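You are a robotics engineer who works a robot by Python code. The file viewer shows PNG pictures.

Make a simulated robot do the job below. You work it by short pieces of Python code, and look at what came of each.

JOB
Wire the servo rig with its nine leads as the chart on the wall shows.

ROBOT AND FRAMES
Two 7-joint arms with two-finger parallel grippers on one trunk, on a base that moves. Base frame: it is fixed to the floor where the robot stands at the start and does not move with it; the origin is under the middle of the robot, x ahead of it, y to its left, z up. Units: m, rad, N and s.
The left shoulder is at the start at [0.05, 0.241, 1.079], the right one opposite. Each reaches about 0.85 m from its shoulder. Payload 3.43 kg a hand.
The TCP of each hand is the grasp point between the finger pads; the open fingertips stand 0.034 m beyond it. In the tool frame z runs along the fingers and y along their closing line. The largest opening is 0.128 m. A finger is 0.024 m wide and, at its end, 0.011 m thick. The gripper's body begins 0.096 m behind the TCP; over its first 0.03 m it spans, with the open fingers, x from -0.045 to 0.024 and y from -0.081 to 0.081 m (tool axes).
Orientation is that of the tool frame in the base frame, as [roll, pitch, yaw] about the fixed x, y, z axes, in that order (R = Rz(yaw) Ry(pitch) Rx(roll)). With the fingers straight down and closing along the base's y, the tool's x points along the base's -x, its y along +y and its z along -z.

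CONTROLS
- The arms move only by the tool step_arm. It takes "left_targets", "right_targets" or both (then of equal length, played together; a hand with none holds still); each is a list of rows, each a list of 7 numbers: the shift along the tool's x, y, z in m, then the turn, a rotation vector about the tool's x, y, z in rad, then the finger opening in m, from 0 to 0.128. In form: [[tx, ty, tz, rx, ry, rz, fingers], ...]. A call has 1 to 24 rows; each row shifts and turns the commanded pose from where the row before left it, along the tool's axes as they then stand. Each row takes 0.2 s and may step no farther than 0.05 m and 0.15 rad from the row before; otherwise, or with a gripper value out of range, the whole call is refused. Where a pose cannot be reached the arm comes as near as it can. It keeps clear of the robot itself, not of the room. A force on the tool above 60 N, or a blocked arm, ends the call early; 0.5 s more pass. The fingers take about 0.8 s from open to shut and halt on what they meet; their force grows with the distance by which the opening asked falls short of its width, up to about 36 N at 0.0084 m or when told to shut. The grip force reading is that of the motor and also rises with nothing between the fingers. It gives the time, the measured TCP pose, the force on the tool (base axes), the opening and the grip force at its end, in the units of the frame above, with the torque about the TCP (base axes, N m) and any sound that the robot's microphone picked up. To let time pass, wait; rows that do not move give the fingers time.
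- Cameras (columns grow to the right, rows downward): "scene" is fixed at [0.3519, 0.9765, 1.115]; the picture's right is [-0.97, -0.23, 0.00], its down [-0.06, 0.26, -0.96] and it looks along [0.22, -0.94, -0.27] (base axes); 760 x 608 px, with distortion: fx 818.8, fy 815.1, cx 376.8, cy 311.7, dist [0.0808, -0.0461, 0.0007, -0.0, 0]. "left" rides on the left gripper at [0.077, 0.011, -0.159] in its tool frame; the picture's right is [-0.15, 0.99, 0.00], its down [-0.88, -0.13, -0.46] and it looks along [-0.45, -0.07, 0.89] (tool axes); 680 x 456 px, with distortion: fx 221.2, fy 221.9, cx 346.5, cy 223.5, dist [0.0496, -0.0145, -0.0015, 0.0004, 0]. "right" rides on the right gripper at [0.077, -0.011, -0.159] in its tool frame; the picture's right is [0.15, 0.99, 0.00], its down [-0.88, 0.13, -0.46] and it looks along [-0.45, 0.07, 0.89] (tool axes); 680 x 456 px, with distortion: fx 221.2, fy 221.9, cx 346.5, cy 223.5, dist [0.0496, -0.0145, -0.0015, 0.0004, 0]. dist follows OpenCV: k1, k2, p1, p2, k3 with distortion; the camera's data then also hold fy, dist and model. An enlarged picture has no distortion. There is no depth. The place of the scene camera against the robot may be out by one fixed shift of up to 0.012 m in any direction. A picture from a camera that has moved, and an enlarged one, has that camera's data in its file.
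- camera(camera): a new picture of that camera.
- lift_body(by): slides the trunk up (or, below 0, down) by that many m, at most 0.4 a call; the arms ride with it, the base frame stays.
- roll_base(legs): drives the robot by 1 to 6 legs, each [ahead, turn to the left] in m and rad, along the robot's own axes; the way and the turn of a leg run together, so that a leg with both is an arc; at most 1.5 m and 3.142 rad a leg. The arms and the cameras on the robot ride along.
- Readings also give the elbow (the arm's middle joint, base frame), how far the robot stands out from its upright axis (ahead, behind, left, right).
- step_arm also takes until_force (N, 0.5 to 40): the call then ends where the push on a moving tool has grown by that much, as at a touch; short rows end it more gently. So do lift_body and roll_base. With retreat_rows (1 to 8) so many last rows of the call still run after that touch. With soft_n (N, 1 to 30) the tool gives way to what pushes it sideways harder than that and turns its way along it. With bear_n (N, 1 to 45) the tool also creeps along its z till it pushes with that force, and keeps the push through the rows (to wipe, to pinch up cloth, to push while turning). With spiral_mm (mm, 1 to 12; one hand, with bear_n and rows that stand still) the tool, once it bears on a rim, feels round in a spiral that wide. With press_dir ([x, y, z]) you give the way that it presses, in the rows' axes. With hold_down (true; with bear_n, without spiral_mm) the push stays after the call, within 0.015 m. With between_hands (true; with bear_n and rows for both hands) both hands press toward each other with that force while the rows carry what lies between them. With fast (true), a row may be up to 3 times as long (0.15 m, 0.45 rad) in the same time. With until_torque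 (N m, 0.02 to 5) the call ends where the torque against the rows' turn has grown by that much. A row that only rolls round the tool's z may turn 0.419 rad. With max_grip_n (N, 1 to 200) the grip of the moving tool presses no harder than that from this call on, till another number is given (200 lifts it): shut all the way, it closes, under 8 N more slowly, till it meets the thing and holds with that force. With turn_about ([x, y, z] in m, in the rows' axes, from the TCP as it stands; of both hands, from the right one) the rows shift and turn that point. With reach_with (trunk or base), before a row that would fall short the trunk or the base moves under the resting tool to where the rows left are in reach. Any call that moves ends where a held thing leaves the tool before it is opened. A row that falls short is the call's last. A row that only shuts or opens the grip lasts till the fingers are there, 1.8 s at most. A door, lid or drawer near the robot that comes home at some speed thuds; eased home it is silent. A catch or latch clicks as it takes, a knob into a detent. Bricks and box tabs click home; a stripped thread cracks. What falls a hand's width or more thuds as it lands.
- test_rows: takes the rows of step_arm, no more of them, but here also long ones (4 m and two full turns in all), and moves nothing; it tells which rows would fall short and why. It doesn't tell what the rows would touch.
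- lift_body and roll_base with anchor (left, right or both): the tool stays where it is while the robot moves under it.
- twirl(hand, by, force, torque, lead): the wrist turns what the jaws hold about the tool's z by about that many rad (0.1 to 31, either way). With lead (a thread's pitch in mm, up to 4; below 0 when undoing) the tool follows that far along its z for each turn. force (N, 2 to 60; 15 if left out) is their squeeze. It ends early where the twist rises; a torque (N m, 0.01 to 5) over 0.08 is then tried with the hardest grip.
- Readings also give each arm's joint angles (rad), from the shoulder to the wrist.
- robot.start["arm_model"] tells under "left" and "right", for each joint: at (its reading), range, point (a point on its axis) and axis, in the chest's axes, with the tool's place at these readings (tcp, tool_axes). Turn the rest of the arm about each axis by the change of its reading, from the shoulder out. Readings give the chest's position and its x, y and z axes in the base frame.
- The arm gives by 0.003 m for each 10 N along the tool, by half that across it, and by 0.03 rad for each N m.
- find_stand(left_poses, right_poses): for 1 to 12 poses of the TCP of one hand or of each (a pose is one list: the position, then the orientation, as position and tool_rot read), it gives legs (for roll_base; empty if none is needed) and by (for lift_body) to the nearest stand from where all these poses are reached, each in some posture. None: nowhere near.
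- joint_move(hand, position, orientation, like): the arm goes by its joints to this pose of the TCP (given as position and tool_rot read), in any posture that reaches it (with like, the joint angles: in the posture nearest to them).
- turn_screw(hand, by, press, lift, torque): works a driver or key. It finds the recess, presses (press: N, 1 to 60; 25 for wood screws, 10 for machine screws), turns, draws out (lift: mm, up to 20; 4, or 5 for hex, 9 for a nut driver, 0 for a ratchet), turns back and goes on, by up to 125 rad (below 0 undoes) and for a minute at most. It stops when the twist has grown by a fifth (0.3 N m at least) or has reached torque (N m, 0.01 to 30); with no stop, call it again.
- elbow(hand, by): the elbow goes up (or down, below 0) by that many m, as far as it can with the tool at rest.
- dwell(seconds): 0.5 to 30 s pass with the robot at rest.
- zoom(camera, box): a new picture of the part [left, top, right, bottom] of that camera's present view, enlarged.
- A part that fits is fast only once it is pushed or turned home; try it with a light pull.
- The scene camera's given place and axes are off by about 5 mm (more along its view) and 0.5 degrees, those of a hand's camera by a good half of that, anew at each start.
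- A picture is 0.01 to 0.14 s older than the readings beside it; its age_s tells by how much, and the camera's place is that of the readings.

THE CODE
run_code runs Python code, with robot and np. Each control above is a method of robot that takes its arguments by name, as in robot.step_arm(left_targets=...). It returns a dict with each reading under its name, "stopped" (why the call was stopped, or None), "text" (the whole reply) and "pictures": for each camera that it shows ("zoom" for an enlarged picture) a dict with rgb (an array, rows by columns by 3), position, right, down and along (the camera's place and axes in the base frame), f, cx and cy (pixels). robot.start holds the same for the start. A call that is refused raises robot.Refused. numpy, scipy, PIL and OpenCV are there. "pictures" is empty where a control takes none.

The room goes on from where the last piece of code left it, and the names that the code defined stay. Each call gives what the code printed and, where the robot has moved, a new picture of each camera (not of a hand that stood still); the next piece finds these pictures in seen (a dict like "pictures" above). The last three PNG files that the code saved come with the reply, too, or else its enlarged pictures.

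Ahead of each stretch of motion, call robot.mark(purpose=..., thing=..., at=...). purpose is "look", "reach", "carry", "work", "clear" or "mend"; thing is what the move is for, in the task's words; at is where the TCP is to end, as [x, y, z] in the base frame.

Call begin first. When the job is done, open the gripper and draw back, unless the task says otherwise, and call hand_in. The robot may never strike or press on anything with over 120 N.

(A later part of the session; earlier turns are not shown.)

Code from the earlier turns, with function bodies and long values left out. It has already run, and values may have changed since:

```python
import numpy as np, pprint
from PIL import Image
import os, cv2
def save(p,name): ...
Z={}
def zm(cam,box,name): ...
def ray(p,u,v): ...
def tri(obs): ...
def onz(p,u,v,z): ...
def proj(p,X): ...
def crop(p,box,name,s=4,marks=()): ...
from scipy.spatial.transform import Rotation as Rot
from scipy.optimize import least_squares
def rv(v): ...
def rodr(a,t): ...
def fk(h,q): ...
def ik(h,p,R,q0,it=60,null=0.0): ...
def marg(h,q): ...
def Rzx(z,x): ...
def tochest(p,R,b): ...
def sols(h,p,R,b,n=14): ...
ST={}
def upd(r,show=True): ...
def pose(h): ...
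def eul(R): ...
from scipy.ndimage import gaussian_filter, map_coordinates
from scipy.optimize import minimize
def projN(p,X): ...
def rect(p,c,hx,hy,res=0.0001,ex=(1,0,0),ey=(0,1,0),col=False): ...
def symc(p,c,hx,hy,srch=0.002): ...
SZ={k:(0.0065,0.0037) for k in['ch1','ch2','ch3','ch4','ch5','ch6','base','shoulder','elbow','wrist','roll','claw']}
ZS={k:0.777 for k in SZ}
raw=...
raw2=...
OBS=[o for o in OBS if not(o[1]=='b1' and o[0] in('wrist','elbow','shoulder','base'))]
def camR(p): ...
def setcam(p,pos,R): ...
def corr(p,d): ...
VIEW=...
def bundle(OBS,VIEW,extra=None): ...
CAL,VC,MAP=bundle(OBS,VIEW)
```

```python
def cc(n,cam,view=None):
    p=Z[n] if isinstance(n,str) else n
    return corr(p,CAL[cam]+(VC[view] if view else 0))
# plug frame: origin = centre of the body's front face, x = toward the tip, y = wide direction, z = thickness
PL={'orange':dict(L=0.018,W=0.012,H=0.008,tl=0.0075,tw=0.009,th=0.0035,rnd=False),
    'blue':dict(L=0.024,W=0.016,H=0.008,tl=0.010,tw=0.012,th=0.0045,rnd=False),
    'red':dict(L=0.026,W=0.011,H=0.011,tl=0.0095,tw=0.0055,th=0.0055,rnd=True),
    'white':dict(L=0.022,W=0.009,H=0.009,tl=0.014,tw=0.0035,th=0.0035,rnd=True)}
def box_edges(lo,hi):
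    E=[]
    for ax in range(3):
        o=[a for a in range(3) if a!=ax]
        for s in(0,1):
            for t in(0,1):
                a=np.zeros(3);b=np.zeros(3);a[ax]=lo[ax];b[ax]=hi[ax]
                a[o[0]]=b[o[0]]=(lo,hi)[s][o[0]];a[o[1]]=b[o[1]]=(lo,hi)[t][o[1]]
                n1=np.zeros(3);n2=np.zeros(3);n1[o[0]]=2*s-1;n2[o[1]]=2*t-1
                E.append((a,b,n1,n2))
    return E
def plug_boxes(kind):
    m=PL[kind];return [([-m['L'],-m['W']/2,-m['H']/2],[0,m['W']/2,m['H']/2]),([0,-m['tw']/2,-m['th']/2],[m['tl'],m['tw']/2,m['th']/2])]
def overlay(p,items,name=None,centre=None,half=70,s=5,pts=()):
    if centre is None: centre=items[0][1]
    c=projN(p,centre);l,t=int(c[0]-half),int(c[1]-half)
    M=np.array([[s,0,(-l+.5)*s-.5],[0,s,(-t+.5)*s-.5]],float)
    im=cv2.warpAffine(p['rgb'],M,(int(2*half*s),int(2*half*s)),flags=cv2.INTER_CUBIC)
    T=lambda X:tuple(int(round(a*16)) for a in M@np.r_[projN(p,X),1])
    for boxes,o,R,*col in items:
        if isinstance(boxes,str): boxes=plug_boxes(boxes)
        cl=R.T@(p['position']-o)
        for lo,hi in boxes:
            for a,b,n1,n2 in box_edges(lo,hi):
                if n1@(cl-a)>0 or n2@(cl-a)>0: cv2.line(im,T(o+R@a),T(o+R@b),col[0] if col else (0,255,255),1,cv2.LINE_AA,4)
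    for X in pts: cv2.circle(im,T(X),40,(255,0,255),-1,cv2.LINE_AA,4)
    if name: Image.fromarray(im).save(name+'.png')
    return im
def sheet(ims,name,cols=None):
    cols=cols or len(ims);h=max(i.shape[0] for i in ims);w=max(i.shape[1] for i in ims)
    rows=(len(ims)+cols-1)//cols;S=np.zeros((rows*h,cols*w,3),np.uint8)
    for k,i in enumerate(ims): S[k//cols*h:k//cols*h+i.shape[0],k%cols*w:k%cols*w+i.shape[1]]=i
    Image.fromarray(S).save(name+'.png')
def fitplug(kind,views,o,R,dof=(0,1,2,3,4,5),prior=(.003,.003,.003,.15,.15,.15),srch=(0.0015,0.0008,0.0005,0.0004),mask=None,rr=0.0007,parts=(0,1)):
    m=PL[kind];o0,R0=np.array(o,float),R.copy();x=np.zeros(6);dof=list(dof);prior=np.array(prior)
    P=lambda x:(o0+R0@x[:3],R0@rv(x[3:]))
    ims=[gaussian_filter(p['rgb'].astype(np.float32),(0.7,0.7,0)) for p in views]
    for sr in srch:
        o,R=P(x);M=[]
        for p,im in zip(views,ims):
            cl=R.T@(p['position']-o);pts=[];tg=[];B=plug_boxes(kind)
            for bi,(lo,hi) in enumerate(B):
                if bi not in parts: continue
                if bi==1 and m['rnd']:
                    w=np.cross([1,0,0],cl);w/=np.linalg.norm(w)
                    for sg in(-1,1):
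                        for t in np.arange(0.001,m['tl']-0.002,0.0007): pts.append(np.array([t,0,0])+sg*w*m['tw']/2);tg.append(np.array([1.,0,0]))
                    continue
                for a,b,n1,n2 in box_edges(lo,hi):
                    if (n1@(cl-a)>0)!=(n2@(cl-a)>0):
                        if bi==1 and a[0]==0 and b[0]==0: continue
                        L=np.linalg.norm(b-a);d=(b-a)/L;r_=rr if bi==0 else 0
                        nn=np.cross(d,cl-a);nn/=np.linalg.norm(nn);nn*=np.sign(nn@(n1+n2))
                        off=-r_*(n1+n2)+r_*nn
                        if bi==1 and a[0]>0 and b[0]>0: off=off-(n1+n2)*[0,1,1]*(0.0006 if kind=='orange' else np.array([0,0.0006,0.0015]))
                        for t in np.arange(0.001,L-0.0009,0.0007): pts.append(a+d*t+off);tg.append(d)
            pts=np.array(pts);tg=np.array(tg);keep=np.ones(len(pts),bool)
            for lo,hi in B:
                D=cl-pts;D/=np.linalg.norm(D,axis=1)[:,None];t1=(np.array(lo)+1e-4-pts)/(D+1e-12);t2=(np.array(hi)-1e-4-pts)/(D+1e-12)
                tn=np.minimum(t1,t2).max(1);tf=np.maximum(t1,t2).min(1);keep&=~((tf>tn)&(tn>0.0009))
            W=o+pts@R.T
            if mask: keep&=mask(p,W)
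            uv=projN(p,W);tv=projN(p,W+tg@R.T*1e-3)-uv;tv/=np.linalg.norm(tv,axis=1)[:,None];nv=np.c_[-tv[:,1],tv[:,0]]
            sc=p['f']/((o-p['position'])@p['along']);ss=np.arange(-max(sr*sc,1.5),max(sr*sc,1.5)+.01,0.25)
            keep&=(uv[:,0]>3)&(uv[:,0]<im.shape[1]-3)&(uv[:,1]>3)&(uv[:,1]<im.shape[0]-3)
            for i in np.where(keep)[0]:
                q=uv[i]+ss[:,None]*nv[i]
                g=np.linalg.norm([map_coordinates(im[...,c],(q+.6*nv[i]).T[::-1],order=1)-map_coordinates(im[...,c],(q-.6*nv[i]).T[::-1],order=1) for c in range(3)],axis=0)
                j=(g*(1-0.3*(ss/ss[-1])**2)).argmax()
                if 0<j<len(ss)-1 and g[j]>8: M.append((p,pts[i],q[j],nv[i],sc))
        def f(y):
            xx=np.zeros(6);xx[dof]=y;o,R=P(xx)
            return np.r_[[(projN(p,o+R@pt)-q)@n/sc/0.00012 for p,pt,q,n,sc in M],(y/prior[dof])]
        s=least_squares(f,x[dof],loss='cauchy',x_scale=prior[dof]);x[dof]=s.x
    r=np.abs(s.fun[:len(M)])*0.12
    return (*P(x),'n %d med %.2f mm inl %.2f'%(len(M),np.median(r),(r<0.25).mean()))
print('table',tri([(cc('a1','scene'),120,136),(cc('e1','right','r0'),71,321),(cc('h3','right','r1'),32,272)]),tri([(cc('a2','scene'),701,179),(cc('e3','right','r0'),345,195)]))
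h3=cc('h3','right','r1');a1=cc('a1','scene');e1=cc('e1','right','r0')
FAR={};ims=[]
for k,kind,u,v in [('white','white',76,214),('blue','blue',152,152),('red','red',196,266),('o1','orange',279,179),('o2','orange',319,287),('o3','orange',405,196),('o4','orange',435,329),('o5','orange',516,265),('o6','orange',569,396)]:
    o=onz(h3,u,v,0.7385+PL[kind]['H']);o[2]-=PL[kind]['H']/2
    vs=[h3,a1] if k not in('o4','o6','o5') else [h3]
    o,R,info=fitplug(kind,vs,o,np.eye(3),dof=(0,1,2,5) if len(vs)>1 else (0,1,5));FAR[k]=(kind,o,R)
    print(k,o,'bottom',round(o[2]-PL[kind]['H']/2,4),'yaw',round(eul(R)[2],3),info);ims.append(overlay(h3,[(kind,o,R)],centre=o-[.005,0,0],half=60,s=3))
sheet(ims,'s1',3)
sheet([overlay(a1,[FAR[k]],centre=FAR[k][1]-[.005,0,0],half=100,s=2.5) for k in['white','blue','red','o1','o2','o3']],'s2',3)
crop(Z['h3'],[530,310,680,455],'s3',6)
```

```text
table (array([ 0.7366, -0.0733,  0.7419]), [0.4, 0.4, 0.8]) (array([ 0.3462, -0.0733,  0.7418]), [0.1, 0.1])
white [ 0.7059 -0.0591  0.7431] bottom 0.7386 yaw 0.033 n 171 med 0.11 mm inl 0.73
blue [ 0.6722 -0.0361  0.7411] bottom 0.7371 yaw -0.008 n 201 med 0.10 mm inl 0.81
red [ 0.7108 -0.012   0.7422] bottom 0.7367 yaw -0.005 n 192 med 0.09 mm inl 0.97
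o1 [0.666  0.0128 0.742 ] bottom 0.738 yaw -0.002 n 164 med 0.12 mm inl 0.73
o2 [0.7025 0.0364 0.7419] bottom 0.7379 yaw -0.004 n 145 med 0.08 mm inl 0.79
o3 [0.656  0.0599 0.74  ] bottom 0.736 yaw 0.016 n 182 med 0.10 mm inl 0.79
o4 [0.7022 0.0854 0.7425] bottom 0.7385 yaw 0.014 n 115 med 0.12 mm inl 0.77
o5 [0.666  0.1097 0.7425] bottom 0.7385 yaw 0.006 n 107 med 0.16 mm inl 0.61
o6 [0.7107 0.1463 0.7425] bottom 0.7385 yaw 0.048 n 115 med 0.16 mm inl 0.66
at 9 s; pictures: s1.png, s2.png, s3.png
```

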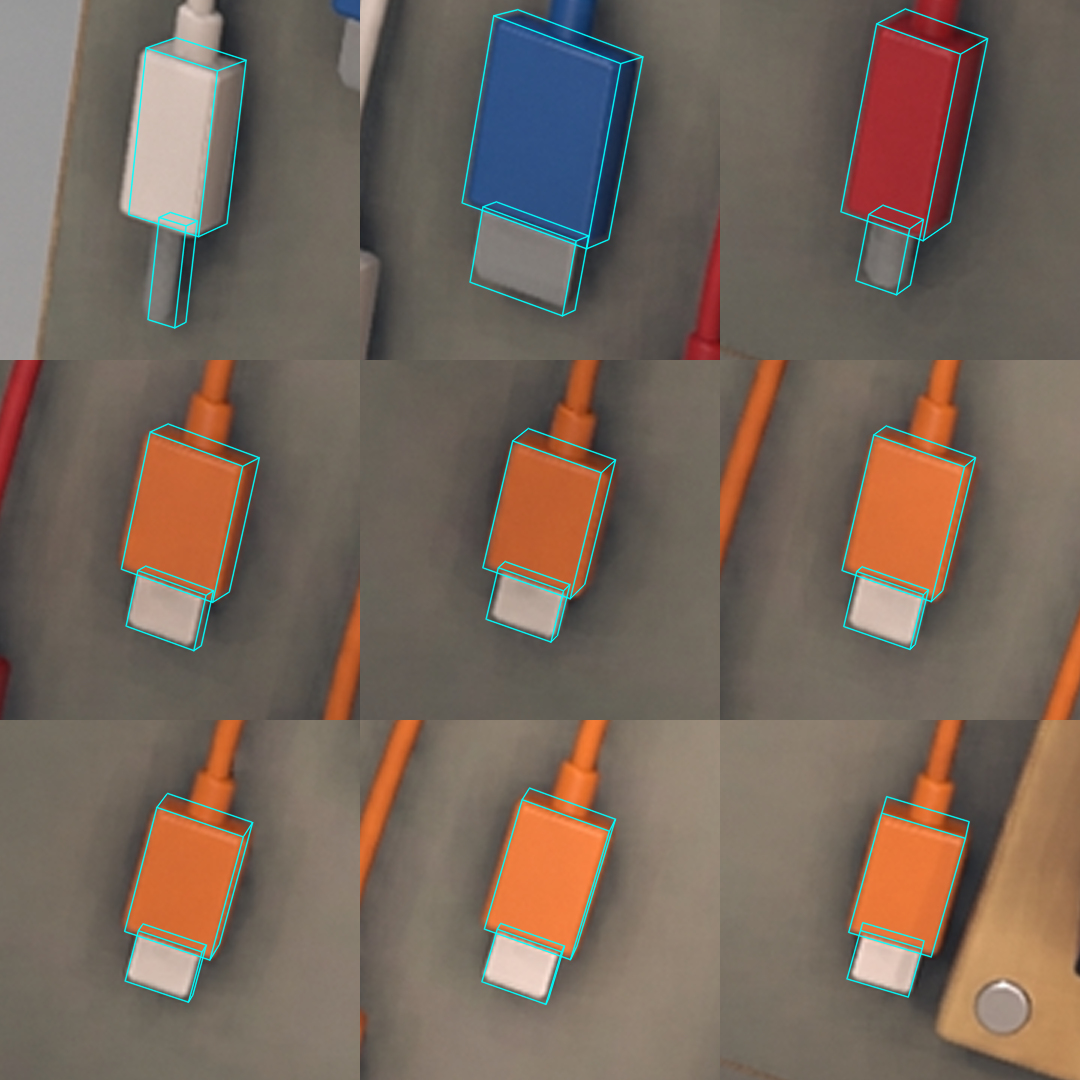

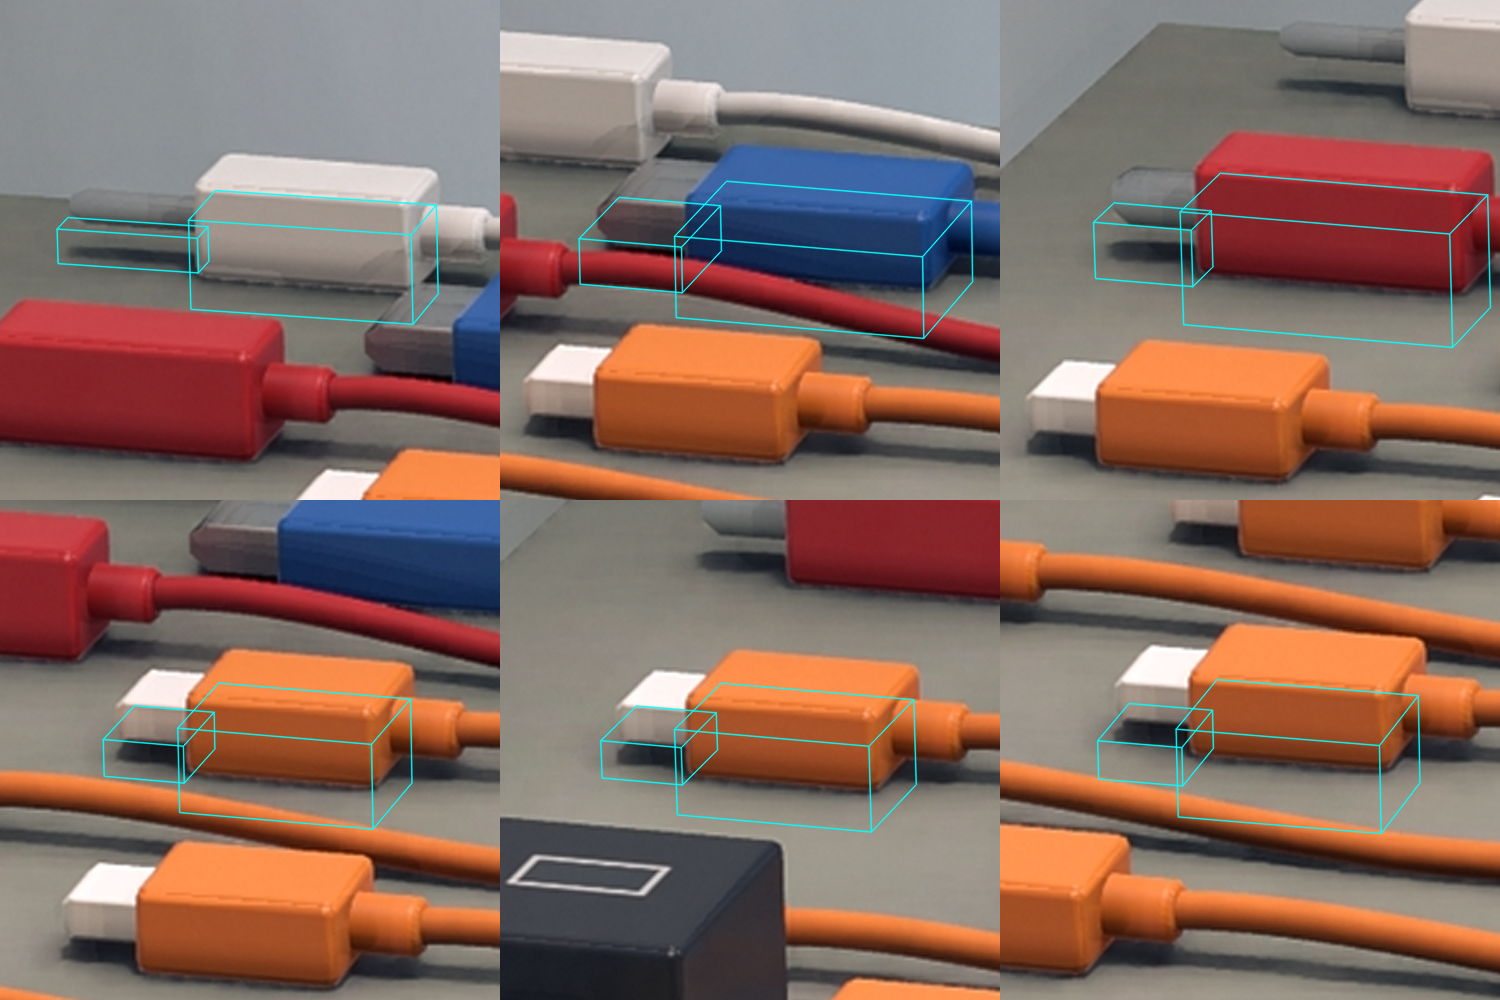

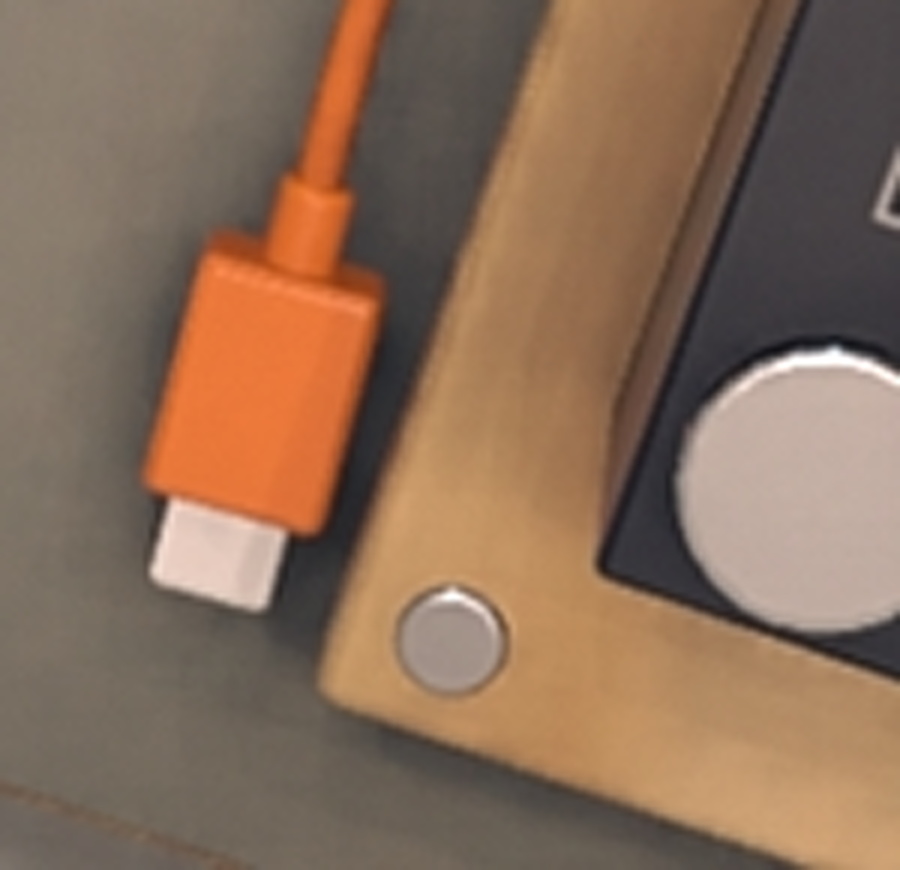

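```python
TZ=0.742
a2=cc('a2','scene');b3=cc('b3','right','r0')
PL['orange'].update(W=0.0125)
ims=[]
for k,kind,u,v in [('white','white',76,214),('blue','blue',152,152),('red','red',196,266),('o1','orange',279,179),('o2','orange',319,287),('o3','orange',405,196),('o4','orange',435,329),('o5','orange',516,265),('o6','orange',569,396)]:
    o=onz(h3,u,v,TZ+PL[kind]['H']);o[2]-=PL[kind]['H']/2
    vs=[h3,a1] if k not in('o4','o6') else [h3]
    o,R,info=fitplug(kind,vs,o,np.eye(3),dof=(0,1,2,5) if len(vs)>1 else (0,1,5));FAR[k]=(kind,o,R)
    print(k,o,'bottom',round(o[2]-PL[kind]['H']/2,4),'yaw',round(eul(R)[2],3),info);ims.append(overlay(h3,[(kind,o,R)],centre=o-[.005,0,0],half=60,s=3))
sheet(ims,'s1',3)
sheet([overlay(a1,[FAR[k]],centre=FAR[k][1]-[.005,0,0],half=100,s=2.5) for k in['white','blue','red','o1','o2','o3']],'s2',3)
NEAR={};ims=[]
for k,kind,u,v in [('white','white',116,190),('blue','blue',211,83),('red','red',247,200),('o1','orange',337,125),('o2','orange',364,243),('o3','orange',464,111)]:
    o=onz(b3,u,v,TZ+PL[kind]['H']);o[2]-=PL[kind]['H']/2
    o,R,info=fitplug(kind,[b3,a2],o,rv([0,0,np.pi]),dof=(0,1,2,5));NEAR[k]=(kind,o,R)
    print(k,o,'bottom',round(o[2]-PL[kind]['H']/2,4),'yaw',round(eul(R)[2],3),info);ims.append(overlay(a2,[(kind,o,R)],centre=o+[.005,0,0],half=100,s=2.5))
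sheet(ims,'s3',3)
```

```text
white [ 0.7046 -0.057   0.7475] bottom 0.743 yaw 0.066 n 212 med 0.14 mm inl 0.75
blue [ 0.671  -0.0346  0.7456] bottom 0.7416 yaw 0.004 n 277 med 0.14 mm inl 0.77
red [ 0.709  -0.0106  0.7472] bottom 0.7417 yaw -0.009 n 262 med 0.10 mm inl 0.86
o1 [0.6651 0.0134 0.7457] bottom 0.7417 yaw -0.011 n 231 med 0.10 mm inl 0.81
o2 [0.7012 0.0371 0.7456] bottom 0.7416 yaw -0.02 n 228 med 0.11 mm inl 0.81
o3 [0.6546 0.0606 0.7456] bottom 0.7416 yaw -0.011 n 223 med 0.13 mm inl 0.81
o4 [0.7011 0.0854 0.746 ] bottom 0.742 yaw -0.01 n 117 med 0.11 mm inl 0.84
o5 [0.6652 0.1096 0.7457] bottom 0.7417 yaw -0.001 n 202 med 0.10 mm inl 0.86
o6 [0.7095 0.1465 0.746 ] bottom 0.742 yaw 0.063 n 117 med 0.10 mm inl 0.85
white [ 0.413  -0.0586  0.7464] bottom 0.7419 yaw -3.115 n 196 med 0.09 mm inl 0.81
blue [ 0.3749 -0.0347  0.7455] bottom 0.7415 yaw -3.132 n 269 med 0.10 mm inl 0.89
red [ 0.409 -0.011  0.747] bottom 0.7415 yaw -3.124 n 268 med 0.11 mm inl 0.80
o1 [0.381  0.0141 0.746 ] bottom 0.742 yaw -3.133 n 223 med 0.08 mm inl 0.80
o2 [0.4171 0.0381 0.746 ] bottom 0.742 yaw -3.134 n 201 med 0.09 mm inl 0.82
o3 [0.3706 0.0571 0.746 ] bottom 0.742 yaw -3.12 n 228 med 0.08 mm inl 0.85
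at 9 s; pictures: s1.png, s2.png, s3.png
```

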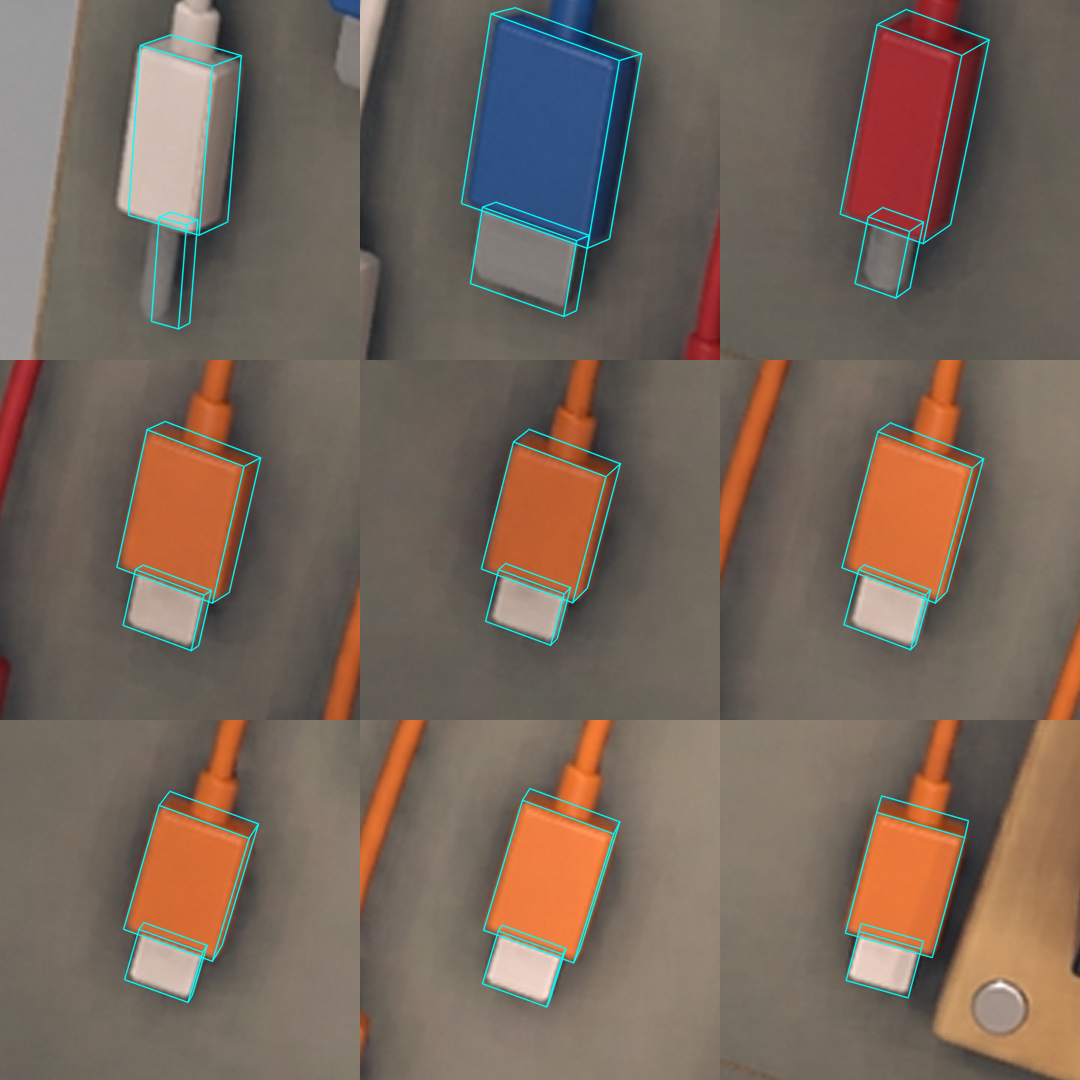

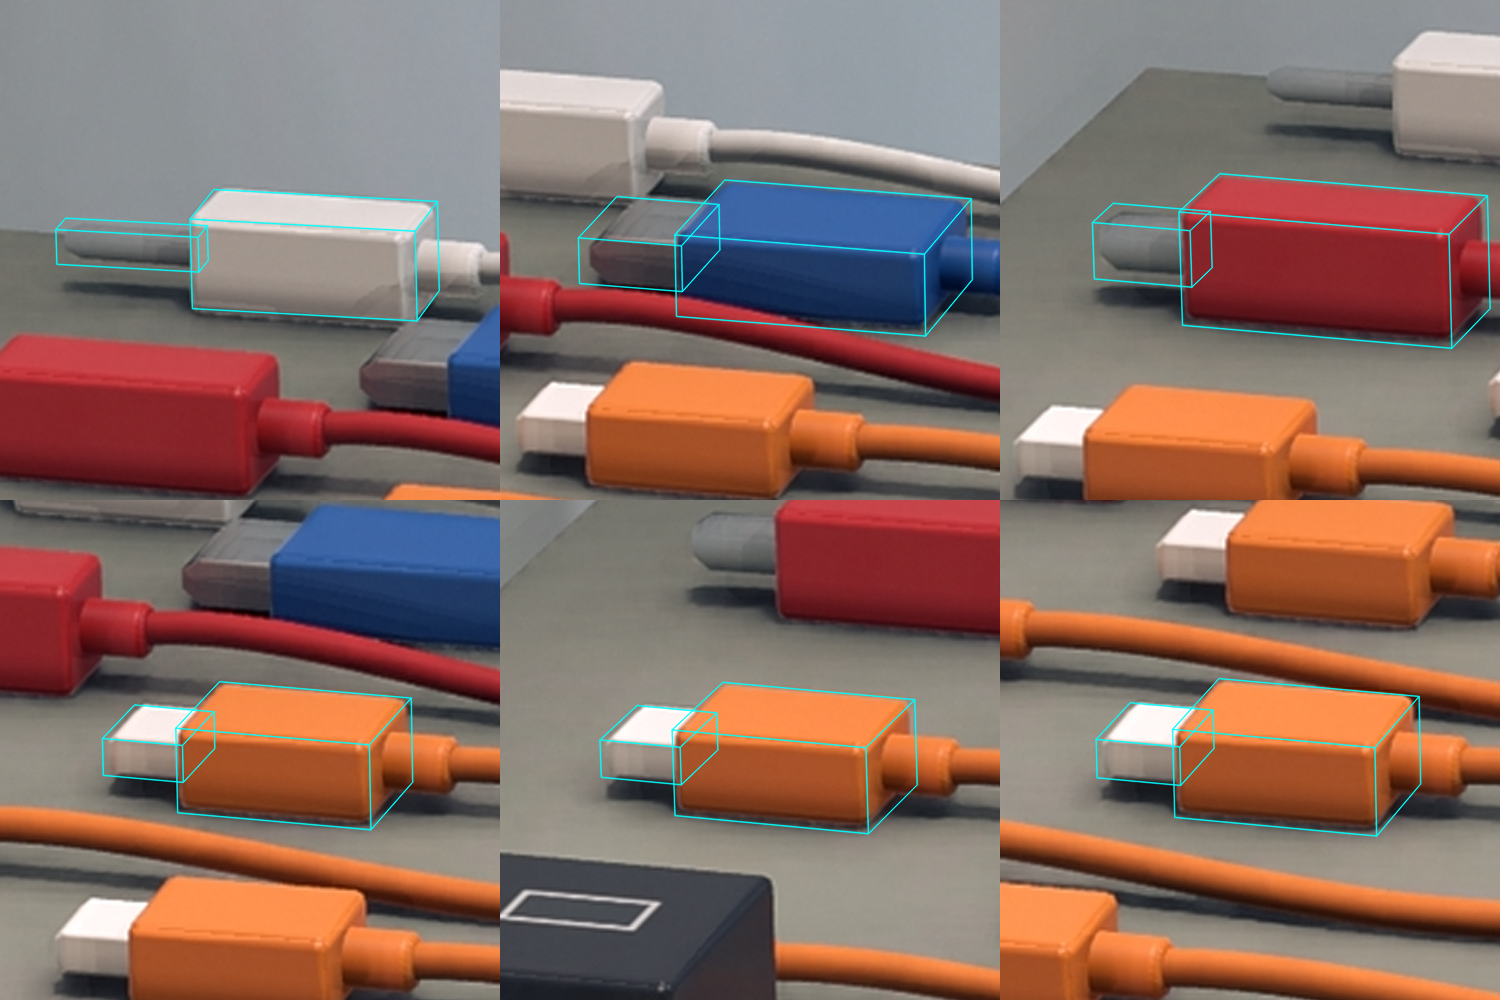

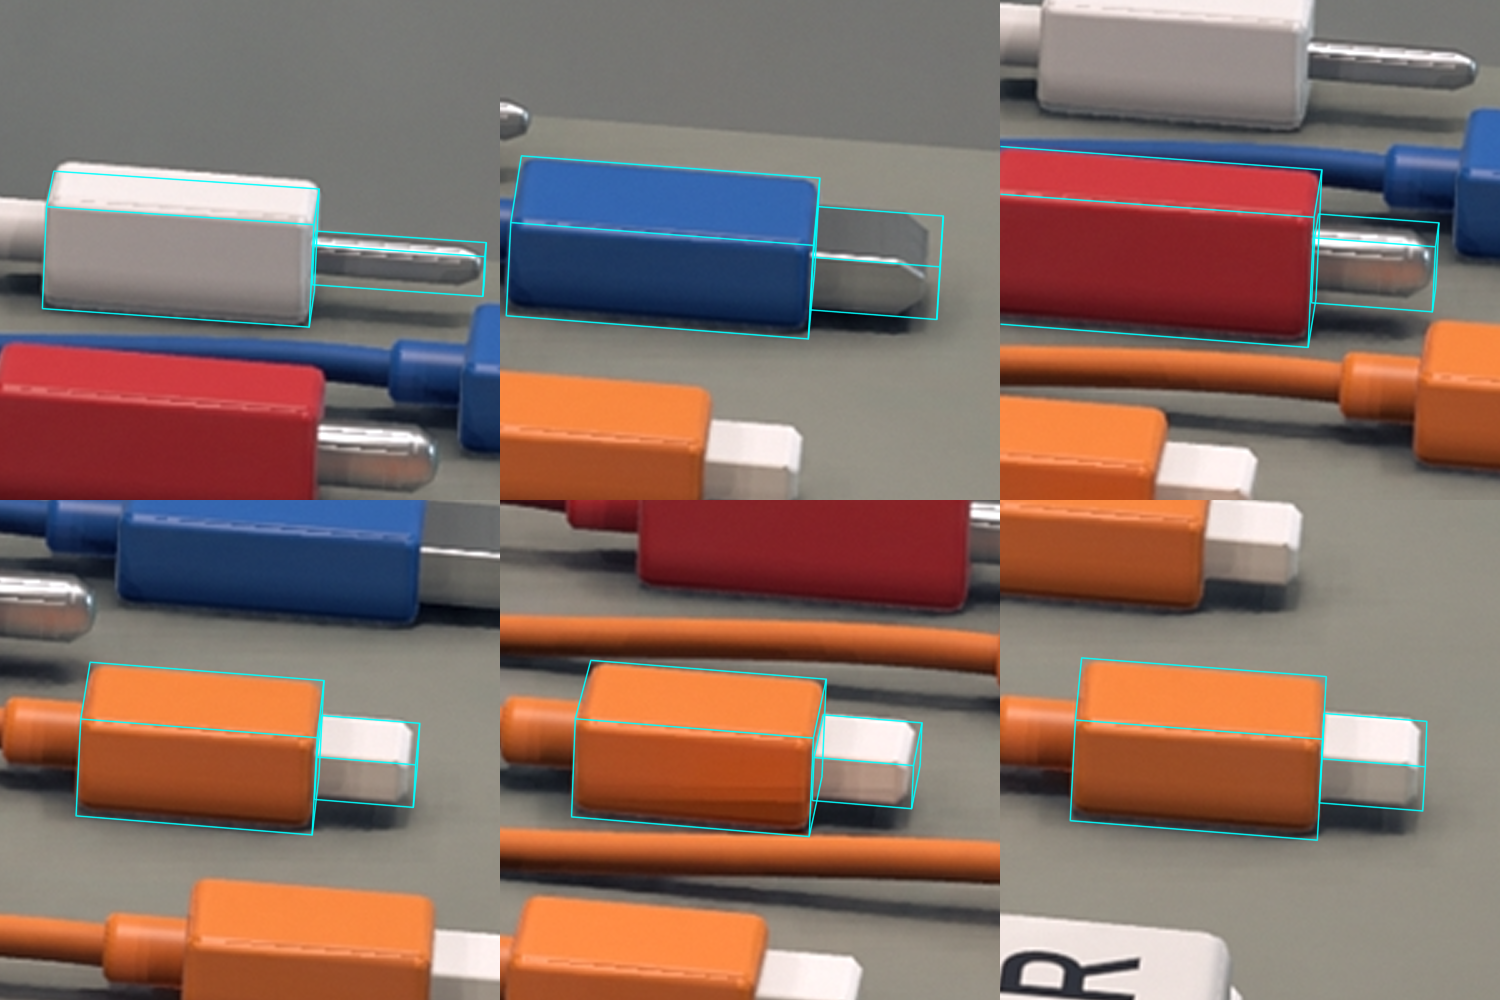

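```python
PL['orange'].update(W=0.0128,tl=0.007,tw=0.0088);PL['white'].update(W=0.01,H=0.01,tl=0.0135);PL['blue'].update(tl=0.009);PL['red'].update(tl=0.009)
def bas():
    c=ST['chest position'];A=np.array(ST['chest axes']);return (c[0],c[1],float(np.arctan2(A[0,1],A[0,0])),c[2])
def fkw(h,q):
    b=bas();Rb=rodr([0,0,1],b[2]);t=np.array([b[0],b[1],b[3]]);p,R,Ps,As=fk(h,q);return Rb@p+t,Rb@R,Ps@Rb.T+t
def handpts(w):
    return np.array([[x,s*(w/2+0.011),0.034] for x in(-.012,.012) for s in(-1,1)]+[[x,s*0.081,z] for x in(-.025,.024) for s in(-1,1) for z in(-.096,-.15)]+[[-.045,0,-.11],[.1,0,-.17],[.085,0,-.14]])
def graspA(o,R,back=0.013,lift=0.0003,kind='orange',phi=np.radians(30)):
    d=R[:,0];n=np.array([0,0,1.]);zt=np.cos(phi)*d-np.sin(phi)*n;xt=np.sin(phi)*d+np.cos(phi)*n
    Rt=Rzx(zt,xt);c1=o-back*d;c1=np.array([c1[0],c1[1],TZ+lift]);return c1-Rt@[-0.012,0,0.034],Rt
pg,Rg=graspA(*FAR['o5'][1:]);print(pg)
q0=np.array(ST['right_joint angles']);print(fkw('right',q0)[0],ST['right_position'])
for pp in [pg+[-0.06,0,0.11],pg+[-0.10,0,0.14]]:
    q1,e,_=ik('right',*tochest(pp,Rg,bas()),np.array([0.8,0.8,-1.4,1.9,-0.2,-1.2,-1.5]),60,0.3);print(pp,q1.round(2),e)
    for s in np.linspace(0,1,11):
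        p,R,Ps=fkw('right',q0+(q1-q0)*s);H=p+handpts(0.128)@R.T
        print('  %.1f'%s,p.round(3),'maxx %.3f minz %.3f maxy %.3f'%(H[:,0].max(),H[:,2].min(),H[:,1].max()),'line dist %.3f'%np.linalg.norm(np.cross(p-pp,(pose('right')[0]-pp)/np.linalg.norm(pose('right')[0]-pp))))
```

```text
[0.6287 0.1097 0.7697]
[0.6025 0.1587 1.1073] [0.6006, 0.1594, 1.1086]
[0.5687 0.1097 0.8797] [ 0.52  0.74 -1.26  2.31 -0.34 -1.66 -1.67] 9.882045685804214e-10
  0.0 [0.603 0.159 1.107] maxx 0.647 minz 1.073 maxy 0.243 line dist 0.002
  0.1 [0.578 0.24  1.069] maxx 0.633 minz 1.011 maxy 0.323 line dist 0.090
  0.2 [0.545 0.31  1.061] maxx 0.611 minz 0.985 maxy 0.391 line dist 0.166
  0.3 [0.522 0.361 1.077] maxx 0.591 minz 0.994 maxy 0.431 line dist 0.219
  0.4 [0.519 0.388 1.104] maxx 0.597 minz 1.025 maxy 0.439 line dist 0.241
  0.5 [0.54  0.39  1.123] maxx 0.606 minz 1.034 maxy 0.429 line dist 0.233
  0.6 [0.576 0.368 1.119] maxx 0.649 minz 1.025 maxy 0.427 line dist 0.204
  0.7 [0.612 0.325 1.085] maxx 0.691 minz 1.013 maxy 0.398 line dist 0.167
  0.8 [0.63  0.264 1.024] maxx 0.701 minz 0.979 maxy 0.346 line dist 0.126
  0.9 [0.618 0.191 0.949] maxx 0.674 minz 0.925 maxy 0.273 line dist 0.074
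  1.0 [0.569 0.11  0.88 ] maxx 0.604 minz 0.852 maxy 0.191 line dist 0.000
[0.5287 0.1097 0.9097] [ 0.3   0.65 -1.09  2.47 -0.48 -1.75 -1.89] 2.461482693468718e-09
  0.0 [0.603 0.159 1.107] maxx 0.647 minz 1.073 maxy 0.243 line dist 0.002
  0.1 [0.573 0.247 1.065] maxx 0.632 minz 1.007 maxy 0.330 line dist 0.098
  0.2 [0.532 0.323 1.058] maxx 0.601 minz 0.982 maxy 0.402 line dist 0.181
  0.3 [0.499 0.375 1.08 ] maxx 0.571 minz 0.997 maxy 0.441 line dist 0.240
  0.4 [0.489 0.4   1.116] maxx 0.565 minz 1.038 maxy 0.447 line dist 0.264
  0.5 [0.506 0.397 1.144] maxx 0.569 minz 1.038 maxy 0.443 line dist 0.252
  0.6 [0.541 0.369 1.149] maxx 0.609 minz 1.034 maxy 0.433 line dist 0.212
  0.7 [0.577 0.322 1.119] maxx 0.653 minz 1.028 maxy 0.398 line dist 0.160
  0.8 [0.596 0.259 1.059] maxx 0.665 minz 1.004 maxy 0.341 line dist 0.109
  0.9 [0.582 0.187 0.982] maxx 0.636 minz 0.960 maxy 0.269 line dist 0.061
  1.0 [0.529 0.11  0.91 ] maxx 0.564 minz 0.882 maxy 0.191 line dist 0.000
at 9 s; pictures: none, as the robot has not moved
```

```python
p0=pose('right')[0];ppre=pg+[-0.025,0,0.035]
qg,e,_=ik('right',*tochest(ppre,Rg,bas()),np.array([0.5,0.7,-1.2,1.9,-0.3,-1.2,-1.6]),60,0.3);print(qg.round(2))
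def cost(q1,pr=False):
    P=[];mx=0;mz=9
    for s in np.linspace(0,1,13):
        p,R,Ps=fkw('right',q0+(q1-q0)*s);P.append(p);H=p+handpts(0.128)@R.T;mx=max(mx,H[:,0].max());mz=min(mz,H[:,2].min())
    P=np.array(P);d=(P[-1]-P[0]);d/=np.linalg.norm(d);dev=np.linalg.norm(np.cross(P-P[0],d),axis=1).max()
    L=np.linalg.norm(np.diff(P,axis=0),axis=1).sum()+np.linalg.norm(P[-1]-ppre);ang=np.linalg.norm(Rot.from_matrix(R.T@Rg).as_rotvec())
    if pr: print('L',L,'dev',dev,'mx',mx,'mz',mz,'ang',ang,P[-1],Ps[3])
    return L+0.08*ang+0.03*np.linalg.norm(q1-qg)+10*max(0,mx-0.69)+10*max(0,0.86-mz)+5*max(0,dev-0.16)+2*max(0,q1[5]+0.7)+2*np.maximum(0,0.25-marg('right',q1)).sum()
s=minimize(cost,q0+(qg-q0)*0.85,method='Nelder-Mead',options=dict(maxiter=1500,xatol=1e-3,fatol=1e-4));q1=s.x;print(q1.round(2));cost(q1,True)
for s in np.linspace(0,1,6):
    p,R,Ps=fkw('right',q0+(q1-q0)*s);print(p.round(3),R[:,2].round(2),Ps[3].round(2))
```

```text
[ 0.37  0.69 -1.16  2.04 -0.44 -1.39 -1.64]
[ 0.34  1.19 -1.16  2.23 -0.76 -0.7  -1.33]
L 0.489882474789303 dev 0.15922911258659259 mx 0.6748035190847316 mz 0.8605497896462116 ang 0.5923031419420252 [0.5881 0.0973 0.8857] [ 0.3043 -0.2882  1.0576]
[0.603 0.159 1.107] [-0. -0. -1.] [ 0.49 -0.1   1.23]
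[0.576 0.236 1.024] [-0.16  0.47 -0.87] [ 0.48 -0.14  1.15]
[0.554 0.281 0.996] [-0.15  0.83 -0.54] [ 0.45 -0.18  1.09]
[0.565 0.276 0.983] [ 0.1   0.97 -0.23] [ 0.4  -0.22  1.06]
[0.59  0.212 0.948] [ 0.5   0.85 -0.13] [ 0.35 -0.26  1.05]
[0.588 0.097 0.886] [ 0.82  0.51 -0.27] [ 0.3  -0.29  1.06]
at 9 s; pictures: none, as the robot has not moved
```

```python
p1,R1,_=fkw('right',q1)
robot.mark(purpose='reach',thing='far plug of the first orange lead',at=[float(a) for a in pg])
r=upd(robot.joint_move(hand='right',position=[float(a) for a in p1],orientation=eul(R1),like=[float(a) for a in q1]))
print(p1,eul(R1));print(r['text'])
```

```text
t 13.0 stopped None
  right [0.5872, 0.097, 0.8857] [-2.941, -1.294, 0.35] F [0.1, 0.9, 0.3] w 0.1282 0.0 q [ 0.33  1.19 -1.15  2.22 -0.77 -0.7  -1.33]
  left [0.3285, 0.3967, 1.185] [-3.14, 0.001, -2.93] F [0.5, 0.3, -0.2] w 0.128 0.1 q [ 2.02  0.66 -1.14  2.09 -0.86  1.94 -1.49]
[0.5881 0.0973 0.8857] [-2.9241681178541663, -1.2910825075764114, 0.33204411217996466]
t: 13.0
left_position: [0.3285, 0.3967, 1.185]
left_tool_rot: [-3.14, 0.001, -2.93]
left_force: [0.5, 0.3, -0.2]
left_wrist_torque: [-0.01, -0.01, 0.0]
left_grip_width: 0.128
left_grasp_force: 0.1
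left_joint angles: [2.021, 0.663, -1.143, 2.093, -0.862, 1.943, -1.492]
left_elbow: [0.2803, 0.6669, 1.2987]
right_position: [0.5872, 0.097, 0.8857]
right_tool_rot: [-2.941, -1.294, 0.35]
right_force: [0.1, 0.9, 0.3]
right_wrist_torque: [-0.02, -0.02, -0.01]
right_grip_width: 0.1282
right_grasp_force: 0.0
right_joint angles: [0.328, 1.187, -1.148, 2.222, -0.77, -0.695, -1.333]
right_elbow: [0.303, -0.2882, 1.0598]
trunk travel left (down, up): [-0.351, 0.05]
robot x, y, heading: [0.0944, 0.1968, 0.204]
stands out: [0.518, 0.28, 0.486, 0.588]
chest position: [0.0961, 0.2012, 1.18]
chest axes: [[0.9781, 0.2083, 0.0], [-0.2083, 0.9781, 0.0], [0.0, 0.0, 1.0]]
at 13 s; pictures: scene, right
```

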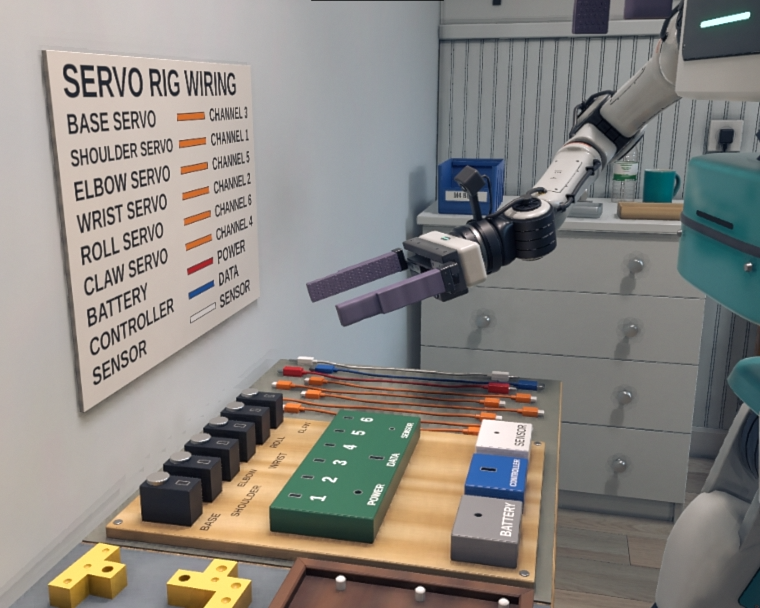

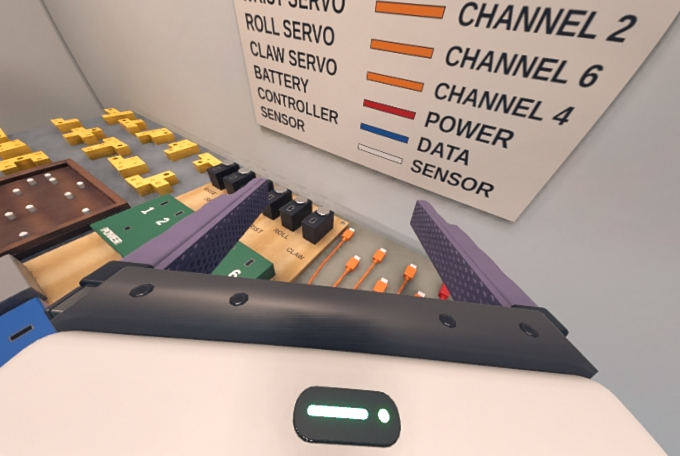

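```python
def zat(cam,X,name,w=None,shift=(0,0)):
    p=robot.camera(camera=cam)['pictures'][cam]
    u,v=proj(corr(p,CAL[cam]),X)+np.array(shift);W,H=(760,608) if cam=='scene' else (680,456)
    w=w or W/6;h=w*H/W
    l=min(max(u-w/2,0),W-w);t=min(max(v-h/2,0),H-h)
    q=robot.zoom(camera=cam,box=[int(round(l)),int(round(t)),int(round(l+w)),int(round(t+h))])['pictures']['zoom'];Z[name]=q
    return cc(q,cam)
p,R=pose('right');POSE={'r2':(p,R)}
i1=zat('scene',p+R@[0,0,0.02],'i1');i2=zat('right',p+R@[0,-0.064,0.03],'i2');i3=zat('right',p+R@[0,0.064,0.03],'i3');i4=zat('right',MAP['claw']+[0.01,-0.03,-0.02],'i4');i5=zat('right',MAP['ch2'],'i5');i6=zat('right',MAP['C'],'i6')
def fingers(w): return [([-.012,w/2,-.03],[.012,w/2+.011,.034]),([-.012,-w/2-.011,-.03],[.012,-w/2,.034])]
sheet([overlay(i1,[(fingers(.128),p,R)],centre=p+R@[0,s*0.069,0.028],half=130,s=2.5) for s in(-1,1)]+[overlay(v,[(fingers(.128),p,R)],centre=p+R@[0,s*0.069,0.028],half=130,s=2.5) for v,s in((i2,-1),(i3,1))],'s1',2)
sheet([overlay(v,[FAR['o5'],FAR['o6']],centre=c,half=228,s=1.6,pts=list(MAP.values())) for v,c in((i4,MAP['claw']+[0.01,-0.03,-0.02]),(i5,MAP['ch2']))],'s2')
```

```text
at 13 s; pictures: s1.png, s2.png
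```

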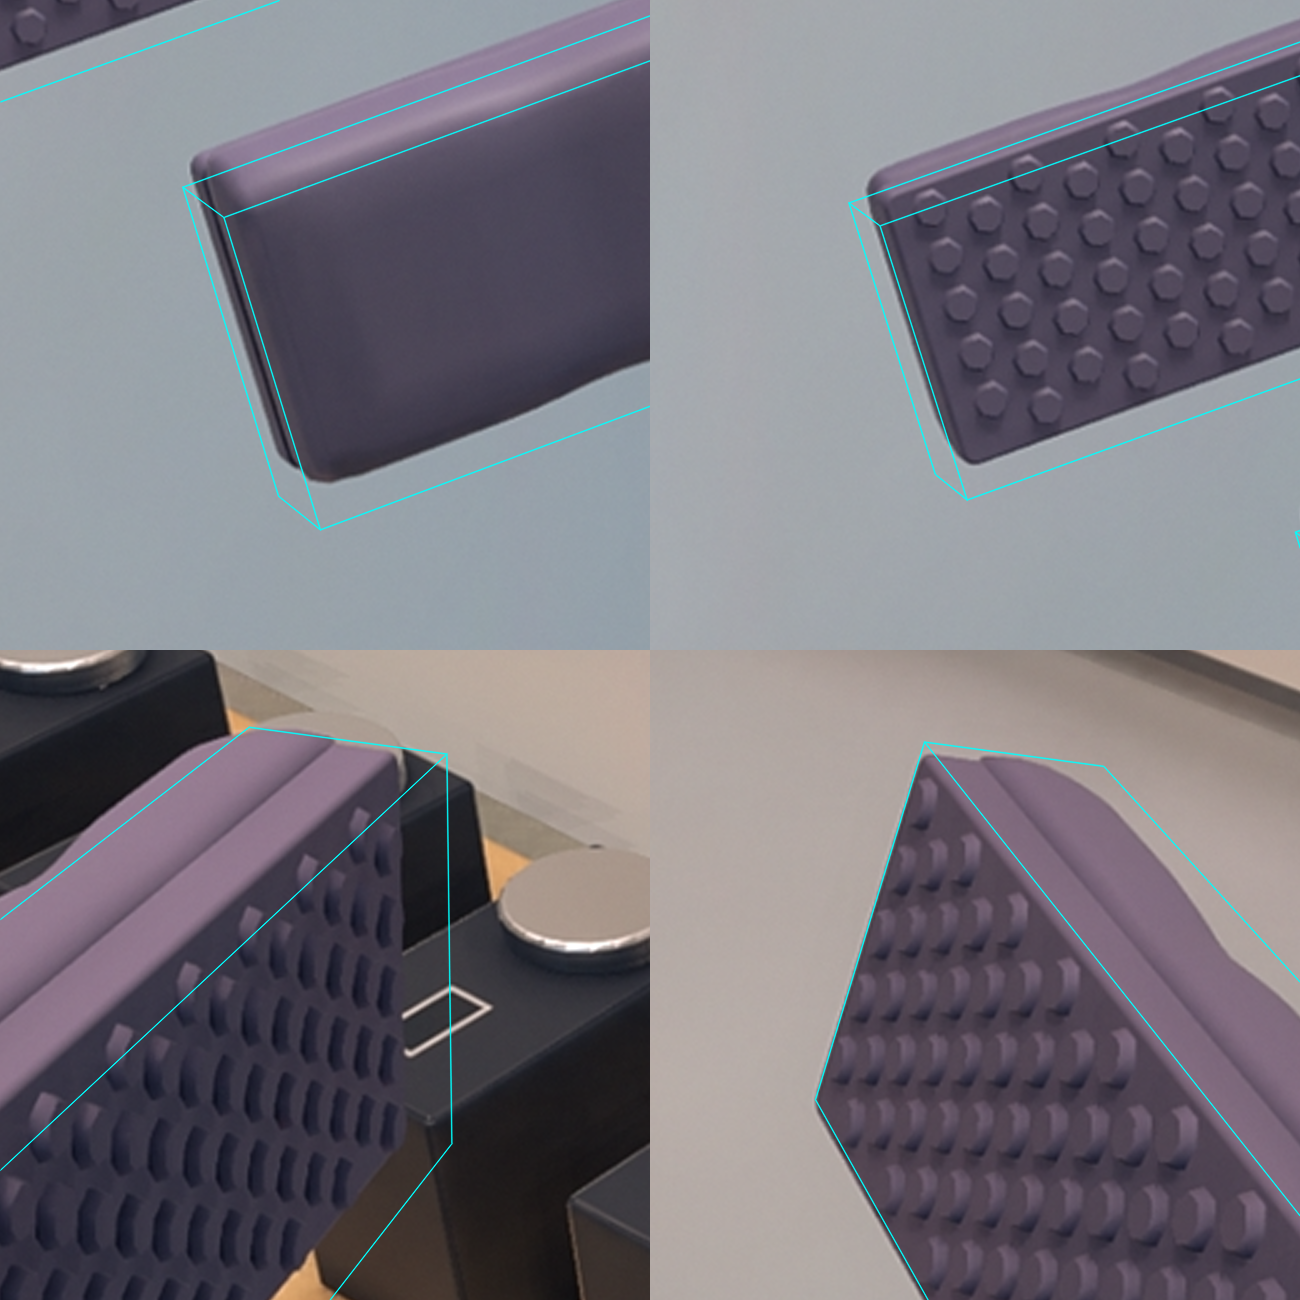

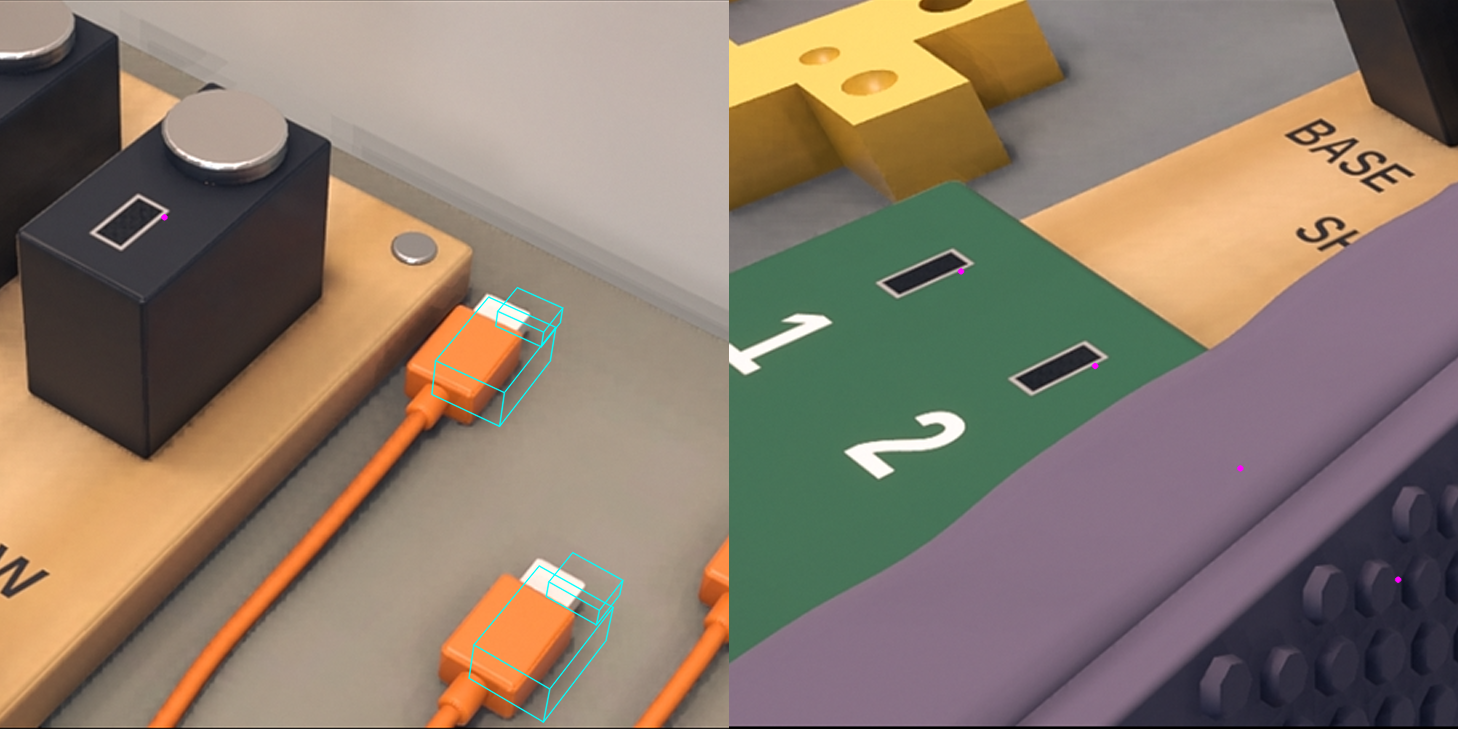

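```python
def pan(p,centre,half,s,x,y):
    c=projN(p,centre);return np.array([(x+.5)/s-.5+int(c[0]-half),(y+.5)/s-.5+int(c[1]-half)])
p,R=POSE['r2']
print(R.T@(Z['i2']['position']-p),Rot.from_matrix(R.T@camR(Z['i2'])).as_rotvec())
for k,n,v,c,x,y in [('claw','i4',i4,MAP['claw']+[0.01,-0.03,-0.02],129,221),('ch1','i5',i5,MAP['ch2'],925-729,273),('ch2','i5',i5,MAP['ch2'],1058-729,368)]:
    uv0=pan(v,c,228,1.6,x,y);uv,s=symc(Z[n],onz(Z[n],*uv0,ZS[k]),*SZ[k]);print(k,uv0,uv,s);OBS.append((k,n,uv))
save(Z['i6'],'i6.png')
VIEW.update(i4=('right','r2'),i5=('right','r2'),i2=('right','r2'),i3=('right','r2'),i1=('scene',None))
FO=[('i1','r2',[.0117,.0645,.034],pan(i1,p+R@[0,.069,.028],130,2.5,230,203)),('i1','r2',[-.0117,.0645,.034],pan(i1,p+R@[0,.069,.028],130,2.5,317,467)),
('i2','r2',[.0117,-.0645,.034],pan(i2,p+R@[0,-.069,.028],130,2.5,400,102)),('i2','r2',[-.0117,-.0645,.034],pan(i2,p+R@[0,-.069,.028],130,2.5,404,497)),
('i3','r2',[.0117,.0645,.034],pan(i3,p+R@[0,.069,.028],130,2.5,272,102)),('i3','r2',[-.0117,.0645,.034],pan(i3,p+R@[0,.069,.028],130,2.5,165,452))]
E=lambda st,h:(np.array(st[h+'_position']),Rot.from_euler('xyz',st[h+'_tool_rot']).as_matrix())
POSE.update(r0=E(robot.start,'right'),l0=E(robot.start,'left'),r1=(np.array([0.6006,0.1594,1.1086]),Rot.from_euler('xyz',[-3.14,0.001,-2.931]).as_matrix()),l1=(np.array([0.3285,0.3968,1.185]),Rot.from_euler('xyz',[-3.14,0.001,-2.93]).as_matrix()))
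zl1=zat('left',pose('left')[0]+pose('left')[1]@[0,-0.064,0.03],'l2');zl2=zat('left',pose('left')[0]+pose('left')[1]@[0,0.064,0.03],'l3')
pl,Rl=pose('left')
sheet([overlay(v,[(fingers(.128),pl,Rl)],centre=pl+Rl@[0,s*0.069,0.028],half=130,s=2.5) for v,s in((zl1,-1),(zl2,1))],'s1',2)
```

```text
[ 0.0766 -0.0104 -0.1582] [-0.3908 -0.3379  1.3967]
claw [192.4375 137.9375] [192.6172 138.1554] 0.9543359279632568
ch1 [229.3125 171.4375] [229.2629 171.2104] 0.9890928268432617
ch2 [312.4375 230.8125] [312.5663 230.4266] 0.9862028956413269
at 13 s; pictures: i6.png, s1.png
```

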